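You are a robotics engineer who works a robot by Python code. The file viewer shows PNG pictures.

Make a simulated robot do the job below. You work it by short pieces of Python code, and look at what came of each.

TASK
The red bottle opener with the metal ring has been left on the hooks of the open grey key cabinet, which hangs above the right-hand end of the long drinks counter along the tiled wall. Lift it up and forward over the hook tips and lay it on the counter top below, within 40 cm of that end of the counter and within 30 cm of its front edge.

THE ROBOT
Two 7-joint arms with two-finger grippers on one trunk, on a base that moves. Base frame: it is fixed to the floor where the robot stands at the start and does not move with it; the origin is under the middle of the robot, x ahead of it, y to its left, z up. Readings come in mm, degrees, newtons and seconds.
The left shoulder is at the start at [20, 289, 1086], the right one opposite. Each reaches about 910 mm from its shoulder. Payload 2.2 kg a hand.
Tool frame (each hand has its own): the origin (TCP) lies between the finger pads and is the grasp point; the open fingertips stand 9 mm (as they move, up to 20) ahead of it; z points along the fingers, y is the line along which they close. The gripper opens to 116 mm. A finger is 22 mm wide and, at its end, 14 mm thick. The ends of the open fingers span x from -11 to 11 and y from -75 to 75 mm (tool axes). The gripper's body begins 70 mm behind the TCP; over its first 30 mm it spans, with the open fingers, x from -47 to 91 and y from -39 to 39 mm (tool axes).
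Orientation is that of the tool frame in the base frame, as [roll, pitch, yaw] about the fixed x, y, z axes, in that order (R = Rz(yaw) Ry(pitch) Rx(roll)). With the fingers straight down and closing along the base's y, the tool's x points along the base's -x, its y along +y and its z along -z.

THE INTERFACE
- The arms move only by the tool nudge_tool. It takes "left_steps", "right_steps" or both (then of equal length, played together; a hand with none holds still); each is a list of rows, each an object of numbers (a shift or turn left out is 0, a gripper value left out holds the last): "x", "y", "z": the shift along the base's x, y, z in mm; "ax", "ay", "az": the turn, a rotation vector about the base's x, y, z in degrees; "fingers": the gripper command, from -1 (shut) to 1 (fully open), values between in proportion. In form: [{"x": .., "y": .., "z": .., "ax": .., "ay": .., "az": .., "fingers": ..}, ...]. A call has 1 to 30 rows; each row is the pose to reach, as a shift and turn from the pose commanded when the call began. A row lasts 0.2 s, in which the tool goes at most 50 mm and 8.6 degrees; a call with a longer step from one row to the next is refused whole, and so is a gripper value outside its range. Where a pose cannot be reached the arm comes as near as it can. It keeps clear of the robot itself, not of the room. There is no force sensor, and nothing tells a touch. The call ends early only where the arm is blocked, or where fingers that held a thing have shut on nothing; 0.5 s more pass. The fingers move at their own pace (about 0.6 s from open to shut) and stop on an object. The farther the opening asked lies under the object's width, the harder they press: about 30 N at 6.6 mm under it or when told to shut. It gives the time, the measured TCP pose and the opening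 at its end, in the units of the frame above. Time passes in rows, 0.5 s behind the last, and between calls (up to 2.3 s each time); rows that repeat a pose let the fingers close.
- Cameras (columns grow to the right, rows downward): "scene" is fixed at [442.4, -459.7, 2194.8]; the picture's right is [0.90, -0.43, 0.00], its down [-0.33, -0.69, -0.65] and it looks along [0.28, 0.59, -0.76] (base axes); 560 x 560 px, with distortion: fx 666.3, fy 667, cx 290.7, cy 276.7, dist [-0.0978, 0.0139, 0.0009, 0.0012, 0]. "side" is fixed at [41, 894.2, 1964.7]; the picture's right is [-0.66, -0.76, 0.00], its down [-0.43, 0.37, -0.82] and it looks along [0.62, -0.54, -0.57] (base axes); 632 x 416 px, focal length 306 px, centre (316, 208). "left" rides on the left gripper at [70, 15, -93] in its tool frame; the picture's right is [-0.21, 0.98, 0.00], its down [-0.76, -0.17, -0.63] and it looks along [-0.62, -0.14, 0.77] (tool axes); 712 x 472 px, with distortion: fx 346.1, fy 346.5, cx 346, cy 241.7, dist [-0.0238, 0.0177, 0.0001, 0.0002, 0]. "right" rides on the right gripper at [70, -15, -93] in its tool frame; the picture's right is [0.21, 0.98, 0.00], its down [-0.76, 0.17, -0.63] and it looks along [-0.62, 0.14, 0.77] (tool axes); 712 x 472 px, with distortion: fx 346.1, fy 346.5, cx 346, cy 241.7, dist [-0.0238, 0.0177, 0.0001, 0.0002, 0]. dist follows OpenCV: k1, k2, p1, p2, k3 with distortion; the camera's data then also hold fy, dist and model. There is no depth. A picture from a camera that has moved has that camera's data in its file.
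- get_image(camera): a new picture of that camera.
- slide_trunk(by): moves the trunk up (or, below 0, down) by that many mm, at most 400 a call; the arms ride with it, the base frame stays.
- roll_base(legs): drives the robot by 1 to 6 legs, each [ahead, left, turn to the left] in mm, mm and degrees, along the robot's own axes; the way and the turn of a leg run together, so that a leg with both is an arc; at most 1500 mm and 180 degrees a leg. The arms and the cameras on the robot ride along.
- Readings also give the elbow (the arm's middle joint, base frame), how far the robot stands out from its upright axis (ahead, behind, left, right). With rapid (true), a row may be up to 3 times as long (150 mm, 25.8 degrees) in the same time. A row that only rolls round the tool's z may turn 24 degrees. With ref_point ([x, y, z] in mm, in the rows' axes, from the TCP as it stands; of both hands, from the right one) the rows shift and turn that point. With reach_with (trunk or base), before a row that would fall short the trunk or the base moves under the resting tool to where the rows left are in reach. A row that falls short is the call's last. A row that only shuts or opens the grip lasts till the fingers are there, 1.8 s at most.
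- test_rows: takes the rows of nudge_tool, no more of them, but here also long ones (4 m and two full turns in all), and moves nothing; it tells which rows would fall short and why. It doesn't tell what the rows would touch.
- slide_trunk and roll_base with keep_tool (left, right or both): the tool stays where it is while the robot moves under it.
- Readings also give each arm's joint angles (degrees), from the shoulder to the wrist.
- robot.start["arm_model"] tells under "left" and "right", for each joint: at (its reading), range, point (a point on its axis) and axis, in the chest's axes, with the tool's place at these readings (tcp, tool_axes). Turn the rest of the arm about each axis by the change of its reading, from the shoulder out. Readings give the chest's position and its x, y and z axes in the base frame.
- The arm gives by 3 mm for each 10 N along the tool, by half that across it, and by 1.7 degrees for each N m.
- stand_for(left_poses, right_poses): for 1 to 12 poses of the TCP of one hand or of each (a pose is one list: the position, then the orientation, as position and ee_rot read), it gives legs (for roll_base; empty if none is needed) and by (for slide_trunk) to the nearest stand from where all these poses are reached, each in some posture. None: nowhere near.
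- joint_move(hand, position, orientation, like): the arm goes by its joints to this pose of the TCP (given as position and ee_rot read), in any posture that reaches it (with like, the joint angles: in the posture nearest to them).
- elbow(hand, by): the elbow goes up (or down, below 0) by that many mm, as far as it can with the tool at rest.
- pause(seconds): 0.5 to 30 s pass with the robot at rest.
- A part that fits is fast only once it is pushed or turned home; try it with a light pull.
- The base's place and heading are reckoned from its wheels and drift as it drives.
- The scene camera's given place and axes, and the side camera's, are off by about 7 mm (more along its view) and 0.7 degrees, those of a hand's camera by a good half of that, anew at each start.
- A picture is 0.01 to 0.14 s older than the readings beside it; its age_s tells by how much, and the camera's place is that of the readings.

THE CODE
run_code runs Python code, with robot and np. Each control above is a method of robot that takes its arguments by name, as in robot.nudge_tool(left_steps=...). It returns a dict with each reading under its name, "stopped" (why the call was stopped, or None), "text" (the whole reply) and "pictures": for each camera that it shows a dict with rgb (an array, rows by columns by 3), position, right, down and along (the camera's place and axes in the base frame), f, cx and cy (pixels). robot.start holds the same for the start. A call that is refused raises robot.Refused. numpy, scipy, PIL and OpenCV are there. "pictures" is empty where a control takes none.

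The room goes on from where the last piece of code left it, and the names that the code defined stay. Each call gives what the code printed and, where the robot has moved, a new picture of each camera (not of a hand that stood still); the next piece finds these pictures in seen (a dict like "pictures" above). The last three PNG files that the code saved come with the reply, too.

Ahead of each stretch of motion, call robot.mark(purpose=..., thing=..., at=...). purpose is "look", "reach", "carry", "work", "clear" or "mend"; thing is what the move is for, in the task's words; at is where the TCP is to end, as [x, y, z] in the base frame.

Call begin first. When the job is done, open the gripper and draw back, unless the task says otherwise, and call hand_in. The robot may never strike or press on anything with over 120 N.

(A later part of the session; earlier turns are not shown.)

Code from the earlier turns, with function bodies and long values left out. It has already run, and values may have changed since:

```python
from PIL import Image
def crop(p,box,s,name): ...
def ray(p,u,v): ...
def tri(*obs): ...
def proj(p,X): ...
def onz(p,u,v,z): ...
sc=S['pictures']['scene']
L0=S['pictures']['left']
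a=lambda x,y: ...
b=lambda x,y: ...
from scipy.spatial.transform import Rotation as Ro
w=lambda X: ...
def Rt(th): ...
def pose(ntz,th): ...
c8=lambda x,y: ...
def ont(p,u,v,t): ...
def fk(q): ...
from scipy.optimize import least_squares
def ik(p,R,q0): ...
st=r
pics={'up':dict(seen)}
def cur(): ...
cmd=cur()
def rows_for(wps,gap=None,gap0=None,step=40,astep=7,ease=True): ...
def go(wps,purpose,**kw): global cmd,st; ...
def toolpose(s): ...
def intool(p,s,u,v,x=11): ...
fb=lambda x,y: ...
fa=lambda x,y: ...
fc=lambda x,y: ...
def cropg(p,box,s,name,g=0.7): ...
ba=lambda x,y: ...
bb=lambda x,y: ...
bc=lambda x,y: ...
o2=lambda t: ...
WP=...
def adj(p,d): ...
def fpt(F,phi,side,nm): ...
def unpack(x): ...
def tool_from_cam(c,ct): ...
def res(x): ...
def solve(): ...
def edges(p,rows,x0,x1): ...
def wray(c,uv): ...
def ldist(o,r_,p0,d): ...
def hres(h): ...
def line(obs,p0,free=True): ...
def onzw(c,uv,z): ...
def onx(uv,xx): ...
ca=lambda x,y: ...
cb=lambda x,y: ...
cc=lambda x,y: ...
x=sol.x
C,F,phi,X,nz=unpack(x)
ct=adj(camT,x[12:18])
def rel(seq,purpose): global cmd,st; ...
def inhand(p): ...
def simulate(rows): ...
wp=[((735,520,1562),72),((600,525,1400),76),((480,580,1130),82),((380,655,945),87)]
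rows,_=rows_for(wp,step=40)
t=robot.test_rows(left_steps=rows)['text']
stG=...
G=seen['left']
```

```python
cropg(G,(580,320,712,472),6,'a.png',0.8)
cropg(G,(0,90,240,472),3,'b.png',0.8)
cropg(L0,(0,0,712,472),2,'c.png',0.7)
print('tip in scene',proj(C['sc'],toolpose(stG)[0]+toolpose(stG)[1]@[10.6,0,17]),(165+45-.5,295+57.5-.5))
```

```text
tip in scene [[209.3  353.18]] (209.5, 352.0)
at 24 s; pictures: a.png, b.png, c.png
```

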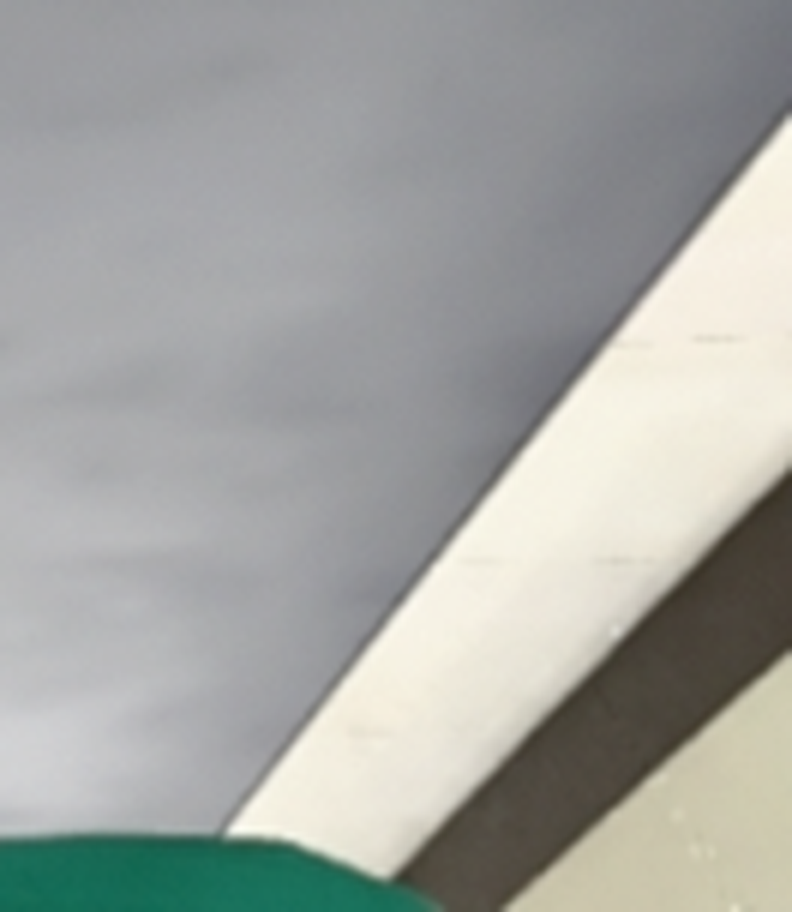

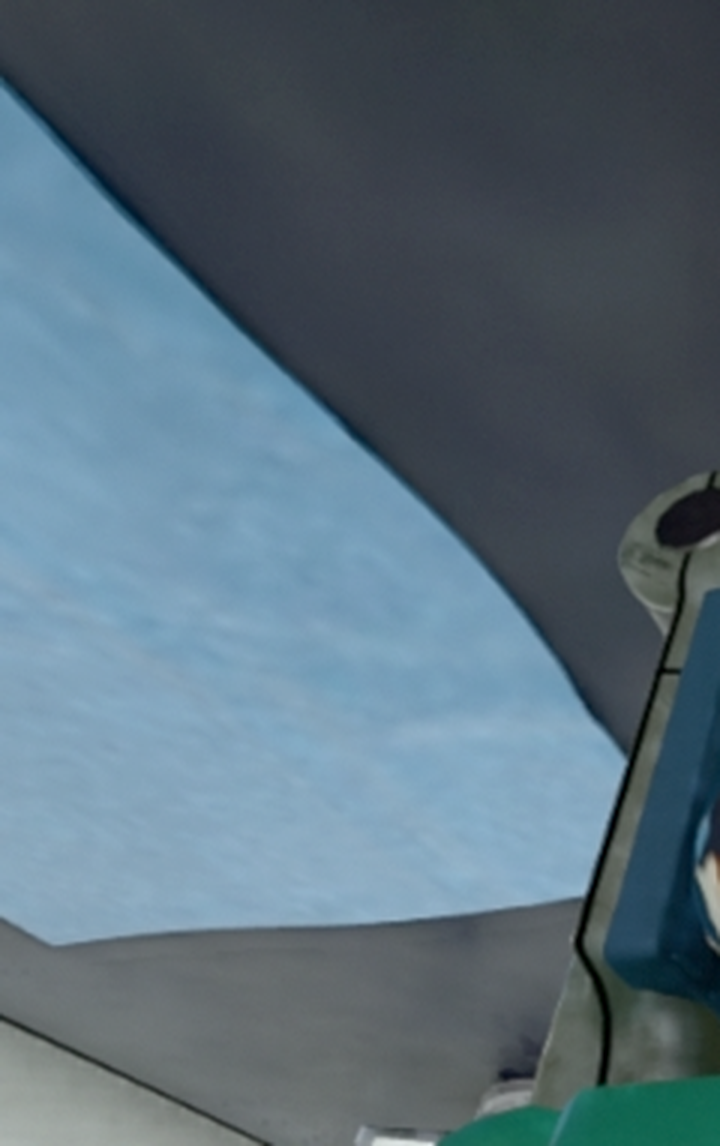

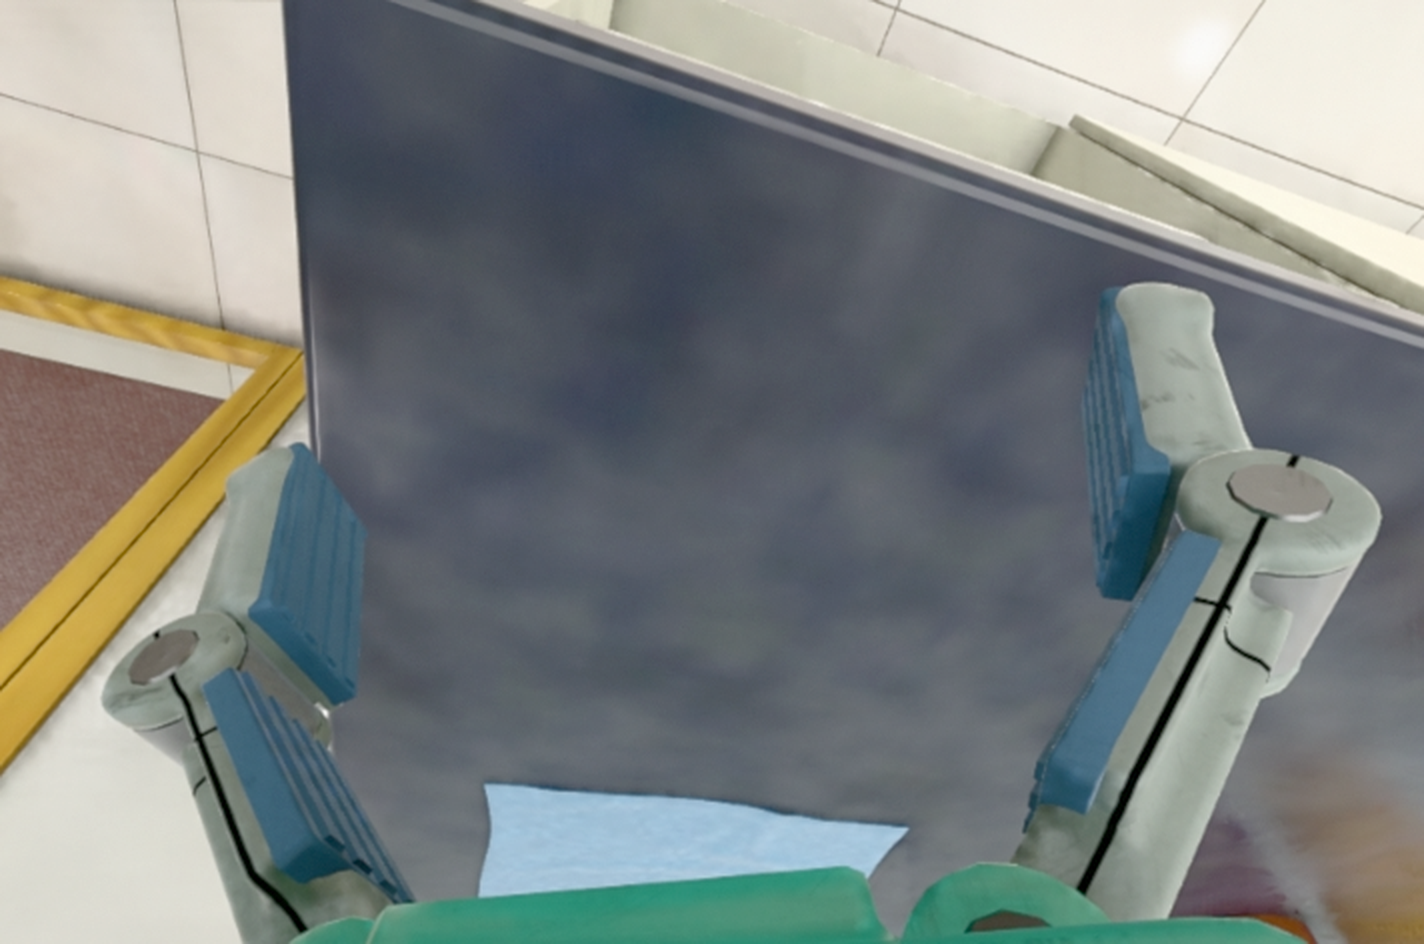

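```python
CG=adj(G,x[12:18]);CL=adj(L0,x[12:18])
ga=lambda x,y:(580+x/6-.5,320+y/6-.5);gb=lambda x,y:(x/3-.5,90+y/3-.5)
for z in (870,875,880,885):
    print(z,'front G',onzw(CG,ga(790,113),z)[:2],onzw(CG,ga(222,833),z)[:2],'sc',onzw(C['sc'],(106,412),z)[:2],onzw(C['sc'],(220,0),z)[:2],'L0',onzw(CL,(244,0),z)[:2],onzw(CL,(711,158),z)[:2])
    print('   cl1 G',onzw(CG,gb(53,945),z)[:2],'sc',onzw(C['sc'],WP['cl1']['sc'],z)[:2],'C',onzw(C['C'],WP['cl1']['C'],z)[:2],'back',onzw(CG,gb(0,1018),z)[:2],'U',onzw(C['U'],(357,190),z)[:2])
    print('   cloth front G',[onzw(CG,gb(*q),z)[:2].tolist() for q in [(0,76),(250,337),(470,550),(625,755)]],'sc',onzw(C['sc'],(275.3,342),z)[:2],'L0 cl4',onzw(CL,(242,391.5),z)[:2],onzw(C['sc'],WP['cl4']['sc'],z)[:2],'cl3',onzw(CL,(454,413.5),z)[:2],onzw(C['sc'],WP['cl3']['sc'],z)[:2])
P,R=tool_from_cam(CG,ct);print('tcp',w(P),'cmd',w(cmd[0]))
def side_tool(x_,y_,yy=0):
    o,r_=ray(C['sd'],280+x_/16-.5,265+y_/16-.5);o=(o-P)@R;r_=r_@R;return (o+r_*(yy-o[1])/r_[1]).round(1)
print('side knuckle pred',(proj(C['sd'],P+R@[0,27,-21])[0]-[279.5,264.5])*16,'tip',(proj(C['sd'],P+R@[0,6,19])[0]-[279.5,264.5])*16)
print('end',side_tool(352,790),'collar',side_tool(455,570))
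gg=lambda x,y:(190+x/4-.5,150+y/4-.5)
def bywidth(a_,b_,wd):
    o,r1=ray(ct,*gg(*a_));_,r2=ray(ct,*gg(*b_));ang=np.arccos(r1@r2);m=(r1+r2)/np.linalg.norm(r1+r2);return (o+m*wd/2/np.sin(ang/2)).round(1)
print('collar',bywidth((545,590),(750,622),16),'fat',bywidth((555,490),(760,505),23),'ring end',bywidth((170,920),(1020,1130),40))
```

```text
870 front G [148.5 862.1] [ 149.3 1111.5] sc [159.6 506.9] [ 159.1 2429.5] L0 [161.3 549.5] [162.1 860.2]
   cl1 G [831.8 902. ] sc [799.2 886.3] C [798.7 885.6] back [917.9 961.5] U [882.6 503.9]
   cloth front G [[554.7, 611.9], [549.4, 666.0], [538.5, 728.9], [540.5, 812.9]] sc [525.7 725.3] L0 cl4 [572.7 587.5] [542.9 599.1] cl3 [550.8 871.8] [523.2 869.9]
875 front G [154.9 853.9] [ 155.7 1095.7] sc [161.3 504.3] [ 160.8 2419.6] L0 [160.6 550.6] [161.3 854.1]
   cl1 G [817.6 892.5] sc [798.5 882.2] C [798.6 882.7] back [901.1 950.2] U [879.6 504.3]
   cloth front G [[548.9, 611.2], [543.7, 663.6], [533.1, 724.7], [535.1, 806.1]] sc [526.  721.9] L0 cl4 [562.5 587.7] [543.1 596.1] cl3 [541.1 865.4] [523.5 865.9]
880 front G [161.4 845.6] [ 162.1 1079.9] sc [163.  501.7] [ 162.5 2409.8] L0 [159.9 551.7] [160.6 847.9]
   cl1 G [803.4 883. ] sc [797.8 878.1] C [798.5 879.9] back [884.2 938.9] U [876.7 504.7]
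   cloth front G [[543.0, 610.5], [538.0, 661.3], [527.8, 720.5], [529.7, 799.3]] sc [526.3 718.4] L0 cl4 [552.3 587.9] [543.4 593.1] cl3 [531.3 859. ] [523.8 861.9]
885 front G [167.8 837.3] [ 168.6 1064. ] sc [164.7 499. ] [ 164.2 2399.9] L0 [159.2 552.8] [159.9 841.8]
   cl1 G [789.1 873.6] sc [797.1 874.1] C [798.4 877. ] back [867.4 927.6] U [873.7 505.1]
   cloth front G [[537.2, 609.8], [532.3, 658.9], [522.4, 716.2], [524.3, 792.5]] sc [526.6 714.9] L0 cl4 [542.1 588.1] [543.6 590.1] cl3 [521.6 852.7] [524.2 857.9]
tcp [381.1 653.  949.7] cmd [380. 655. 945.]
side knuckle pred [550.46 620.6 ] tip [531.66 644.55]
end [-46.    0.   77.4] collar [-18.4   0.   -9.3]
collar [-16.5  -0.7 -15.4] fat [-43.9  -4.8  24.4] ring end [  0.2  -0.7 -55.5]
at 24 s; pictures: none, as the robot has not moved
```

```python
def onring(c,uv):
    z=1519
    for _ in range(4):
        p=onzw(c,uv,z);z=1522.86+0.058*(p[1]-520)
    return np.array([487.1-p[1],p[0]-843.4]).round(1)
print('tab',onring(C['C'],ca(285,85)),onring(C['C'],ca(425,55)),'collar',onring(C['C'],ca(360,533)),onring(C['C'],ca(583,473)),'cone',onring(C['C'],ca(313,395)),onring(C['C'],ca(555,340)))
D=adj(pics['D']['left'],x[12:18])
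print('ring',onring(C['C'],ca(40,0)),onring(C['C'],ca(665,0)),onring(C['B'],ba(145,0)),onring(C['B'],ba(552,0)),'inner corner',onring(C['C'],ca(205,185)),onring(C['C'],ca(550,125)),'end',onring(C['sc'],bc(715,1118)),onring(C['sc'],bc(715,1085)),'h end',onring(C['sc'],cc(500,530)),onring(C['C'],ca(735,1470)))
Ms=np.stack([C['sd']['right'],C['sd']['down'],C['sd']['along']])
def model(h):
    Rm=Ro.from_euler('zyx'.upper(),h[3:6],degrees=True).as_matrix();return lambda s,l=0,v=0:h[:3]+Rm@[s,l,v]
def f(h):
    m=model(h);o=[]
    for pt,uv,sg in [((9.5,0),(650,606),3),((0,0),(650,570),3),((26,0),(618,755),3),((53,0),(590,1080),5),((51,-14.5),(305,925),7),((51,14.5),(895,1075),7),((22,-12),(385,672),5),((22,12),(850,795),5)]:
        o+=list((proj(ct,m(*pt))[0]-gg(*uv))/sg)
    o+=list((proj(C['sd'],P+R@m(-85))[0]-[279.5+355/16,264.5+770/16])/1.)
    o+=list((proj(C['sd'],P+R@m(0))[0]-[279.5+455/16,264.5+572/16])/1.)
    o+=list((proj(C['sc'],P+R@m(9.5))[0]-[164.5+44,294.5+42+1])/1.5)
    return o
s=least_squares(f,[-17,0,-13,0,65,-10]);m=model(s.x);print(s.x,s.fun.round(1))
for q in (-90,-85,0,22,56): print(q,m(q),w(P+R@m(q)))
```

```text
tab [24.7  4.6] [24.5 -5. ] collar [-0.7  9.5] [ 1.3 -8.3] cone [8.2 9.6] [ 9.1 -8.6]
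ring [31.5 19.4] [ 24.4 -20. ] [39.3 18.6] [ 33.4 -19.8] inner corner [20.7 12.3] [ 20.  -11.6] end [53.7 -4.8] [46.3 -4. ] h end [-89.9   0.6] [-90.2   2.1]
[-16.2   -0.44 -11.46   2.36  66.55 -23.16] [-0.7  1.1 -0.1 -0.4  0.7 -1.2 -0.3 -0.2 -1.2  1.2  0.3  1.7  3.3 -0.6 -1.9 -2.1 -1.3 -0.5  0.5 -0.6  0.1 -1.8]
-90 [-51.99  -1.91  71.1 ] [386.7 705.2 879. ]
-85 [-50.    -1.83  66.52] [386.4 703.2 883.6]
0 [-16.2   -0.44 -11.46] [380.9 669.1 961.3]
22 [ -7.46  -0.07 -31.65] [379.5 660.3 981.4]
56 [  6.06   0.48 -62.84] [ 377.3  646.7 1012.4]
at 24 s; pictures: none, as the robot has not moved
```

```python
off=np.array([0.8,-2.3,3.5])
go([(np.array([381.5,640,941.5])-off,87),(np.array([382,628,927])-off,87)],'mend',step=5);stH=st
pics['H']={k:robot.get_image(camera=k)['pictures'][k] for k in ('scene','side','left')}
cropg(pics['H']['scene'],(165,305,255,405),8,'b.png',0.6)
cropg(pics['H']['side'],(280,265,345,330),12,'c.png',0.6)
```

```text
stopped None tcp [380.  629.  925.1] rot err [0.3 0.1 0.2] gap 0.3 q [147.2, 58.9, -43.2, 129.2, 22.9, 15.8, -1.0] elbow [ 338.   685.9 1466.4] [-480.0, 10.0]
at 26 s; pictures: scene, left, side, b.png, c.png
```

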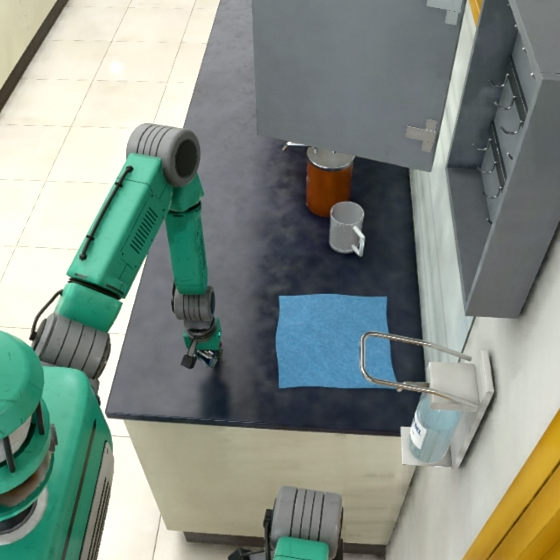

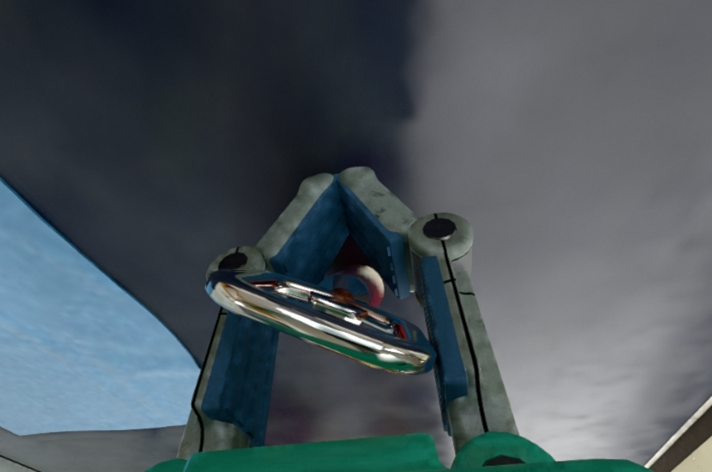

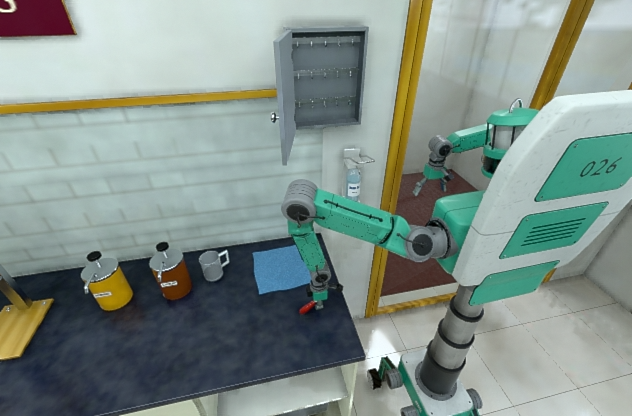

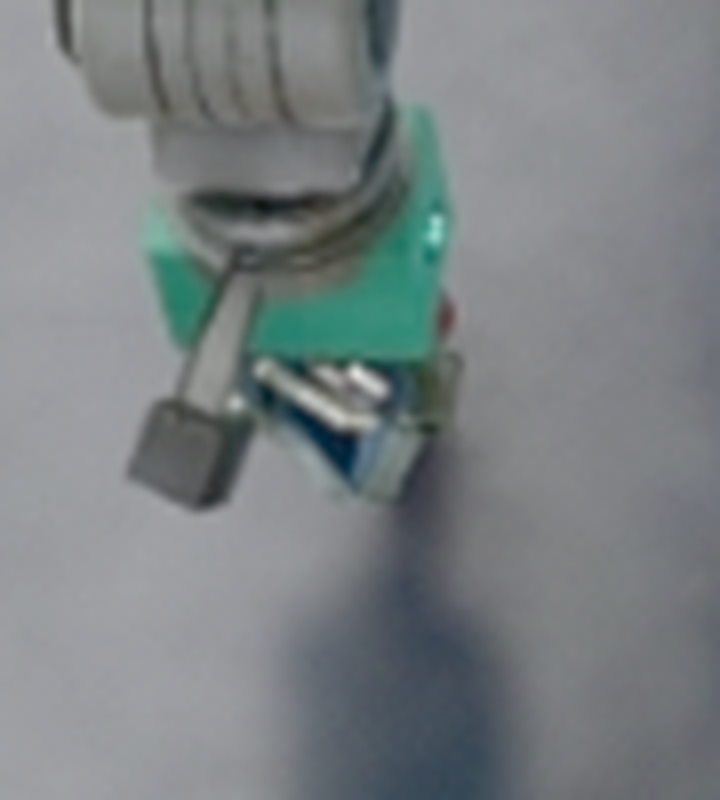

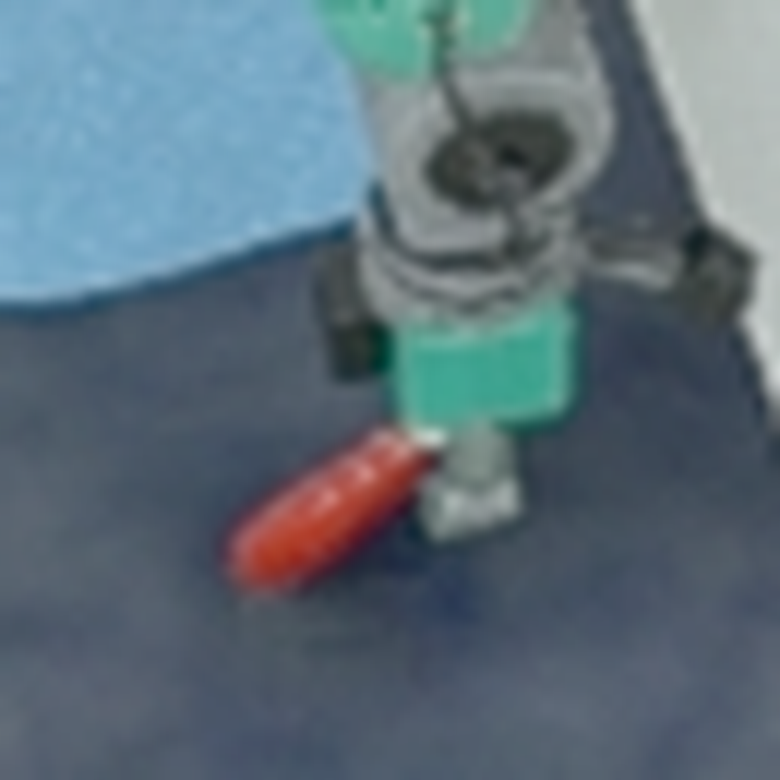

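```python
seq=[((0,-1,-3),0),((0,-2,-8),0),((0,-3,-13),0),((0,-4,-18),0),((0,-4,-21.5),0)]+[((0,-4,-21.5),g) for g in (5,10,14,18,22,26,30,34,38,42,48,56)]
rel(seq,'mend');stI=st
```

```text
stopped in row 3 (left hand): the held thing left the tool; the commanded pose is now the measured one [381.  628.1 915.1] [-177.1, 0.3, -118.3] 0.3
at 27 s; pictures: scene, left, side
```

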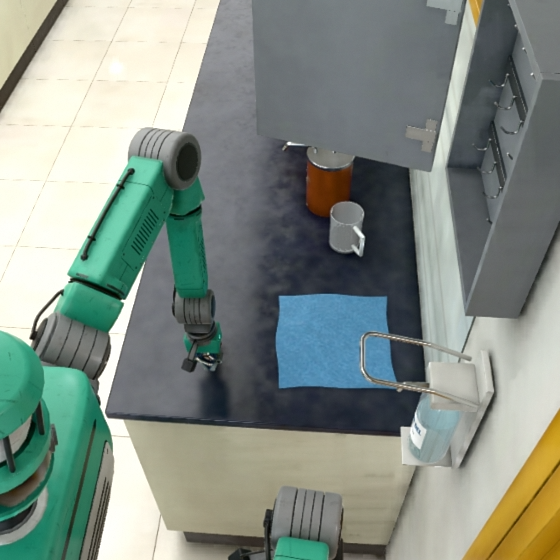

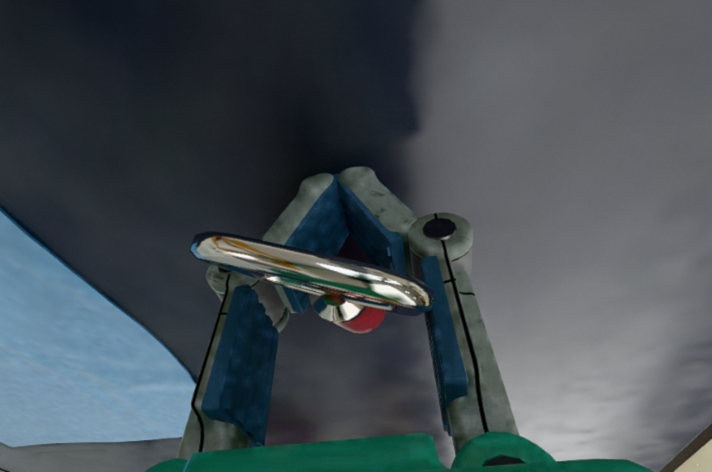

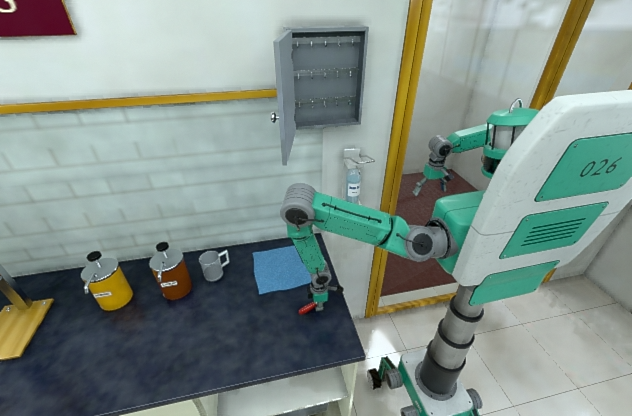

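```python
seq=[((0,-1,-3),0),((0,-2,-7),0),((0,-3,-10.5),0)]+[((0,-3,-10.5),g) for g in (5,10,14,18,22,26,30,34,38,42,48,56)]
rel(seq,'mend');stJ=st
```

```text
None [381.7 623.4 905.3] [-177.3, -0.1, -118.5] 53.7
at 30 s; pictures: scene, left, side
```

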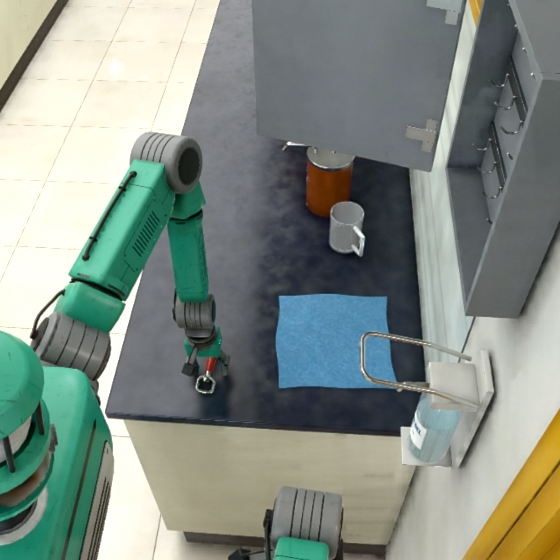

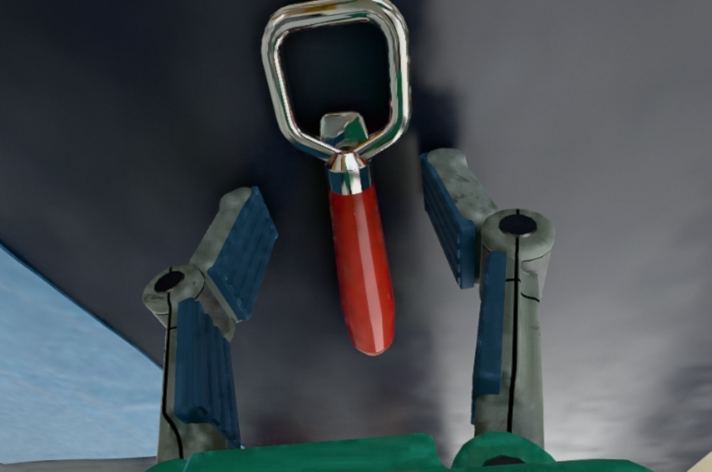

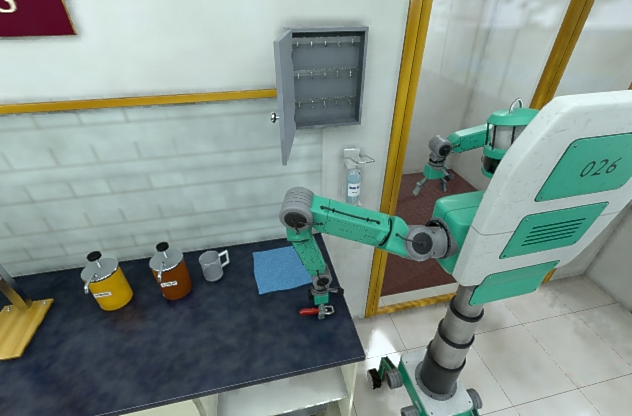

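```python
J=seen['left']
wp=[((385,625,1025),87)]
rows,_=rows_for(wp,gap=116,gap0=56,step=35);t=robot.test_rows(left_steps=rows)['text'];print(t)
if 'every row' in t: go(wp,'clear',gap=116,gap0=56,step=35)
CJ=adj(J,x[12:18])
e1=onzw(CJ,(333,0),885);e2=onzw(CJ,(375,352),892)
print('ring end',e1,'handle end',e2,'from front',e1[0]-162,e2[0]-162,'from end',e1[1]-503,e2[1]-503)
fs=robot.get_image(camera='scene')['pictures']['scene']
Image.fromarray(np.hstack([sc['rgb'],fs['rgb']])).save('a.png')
```

```text
every row is in reach
stopped None tcp [ 383.6  623.  1023. ] rot err [ 0.  -0.2  0.2] gap 114.4 q [158.9, 41.1, -52.5, 137.9, 24.0, 5.1, 2.3] elbow [ 335.6  619.8 1570. ] [-480.0, 10.0]
ring end [373.  567.6 885. ] handle end [385.8 714.1 892. ] from front 211.0 223.8 from end 64.60000000000002 211.10000000000002
at 32 s; pictures: scene, left, side, a.png
```

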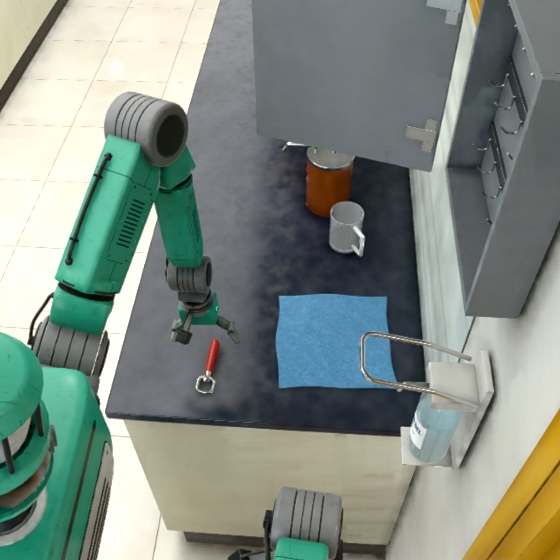

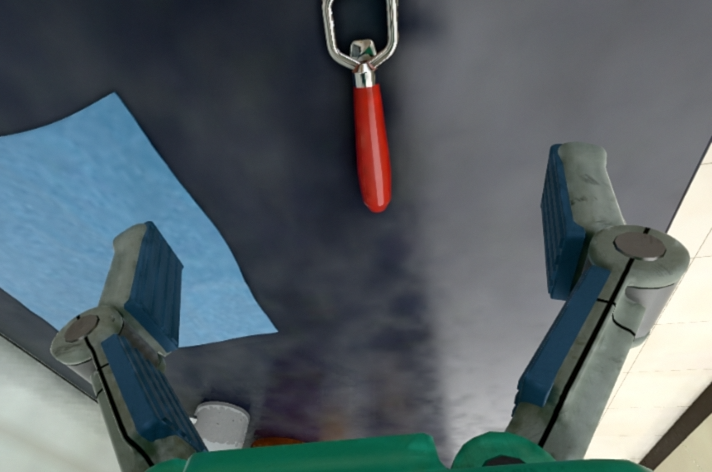

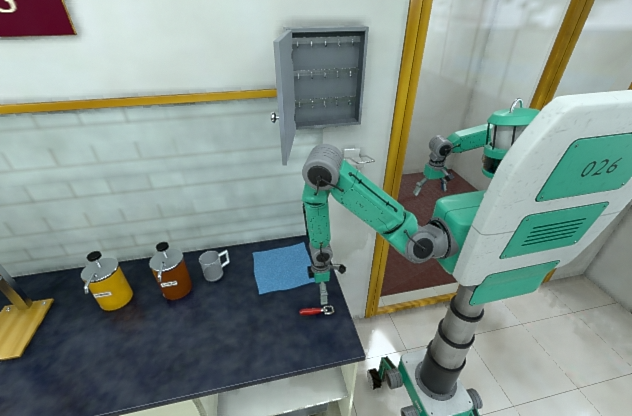

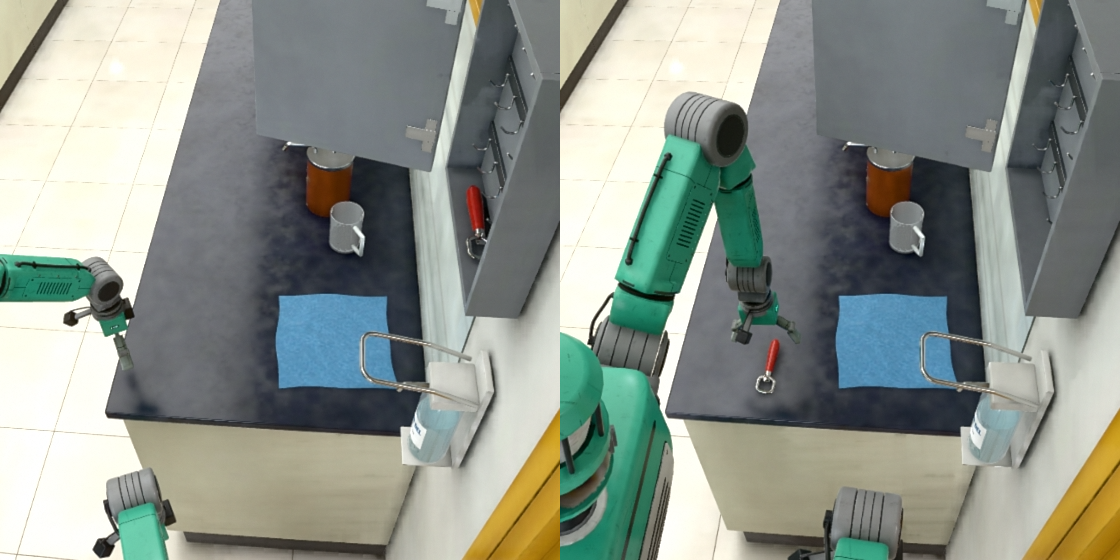

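Request:
hand_in()

```text
Handed in.
```

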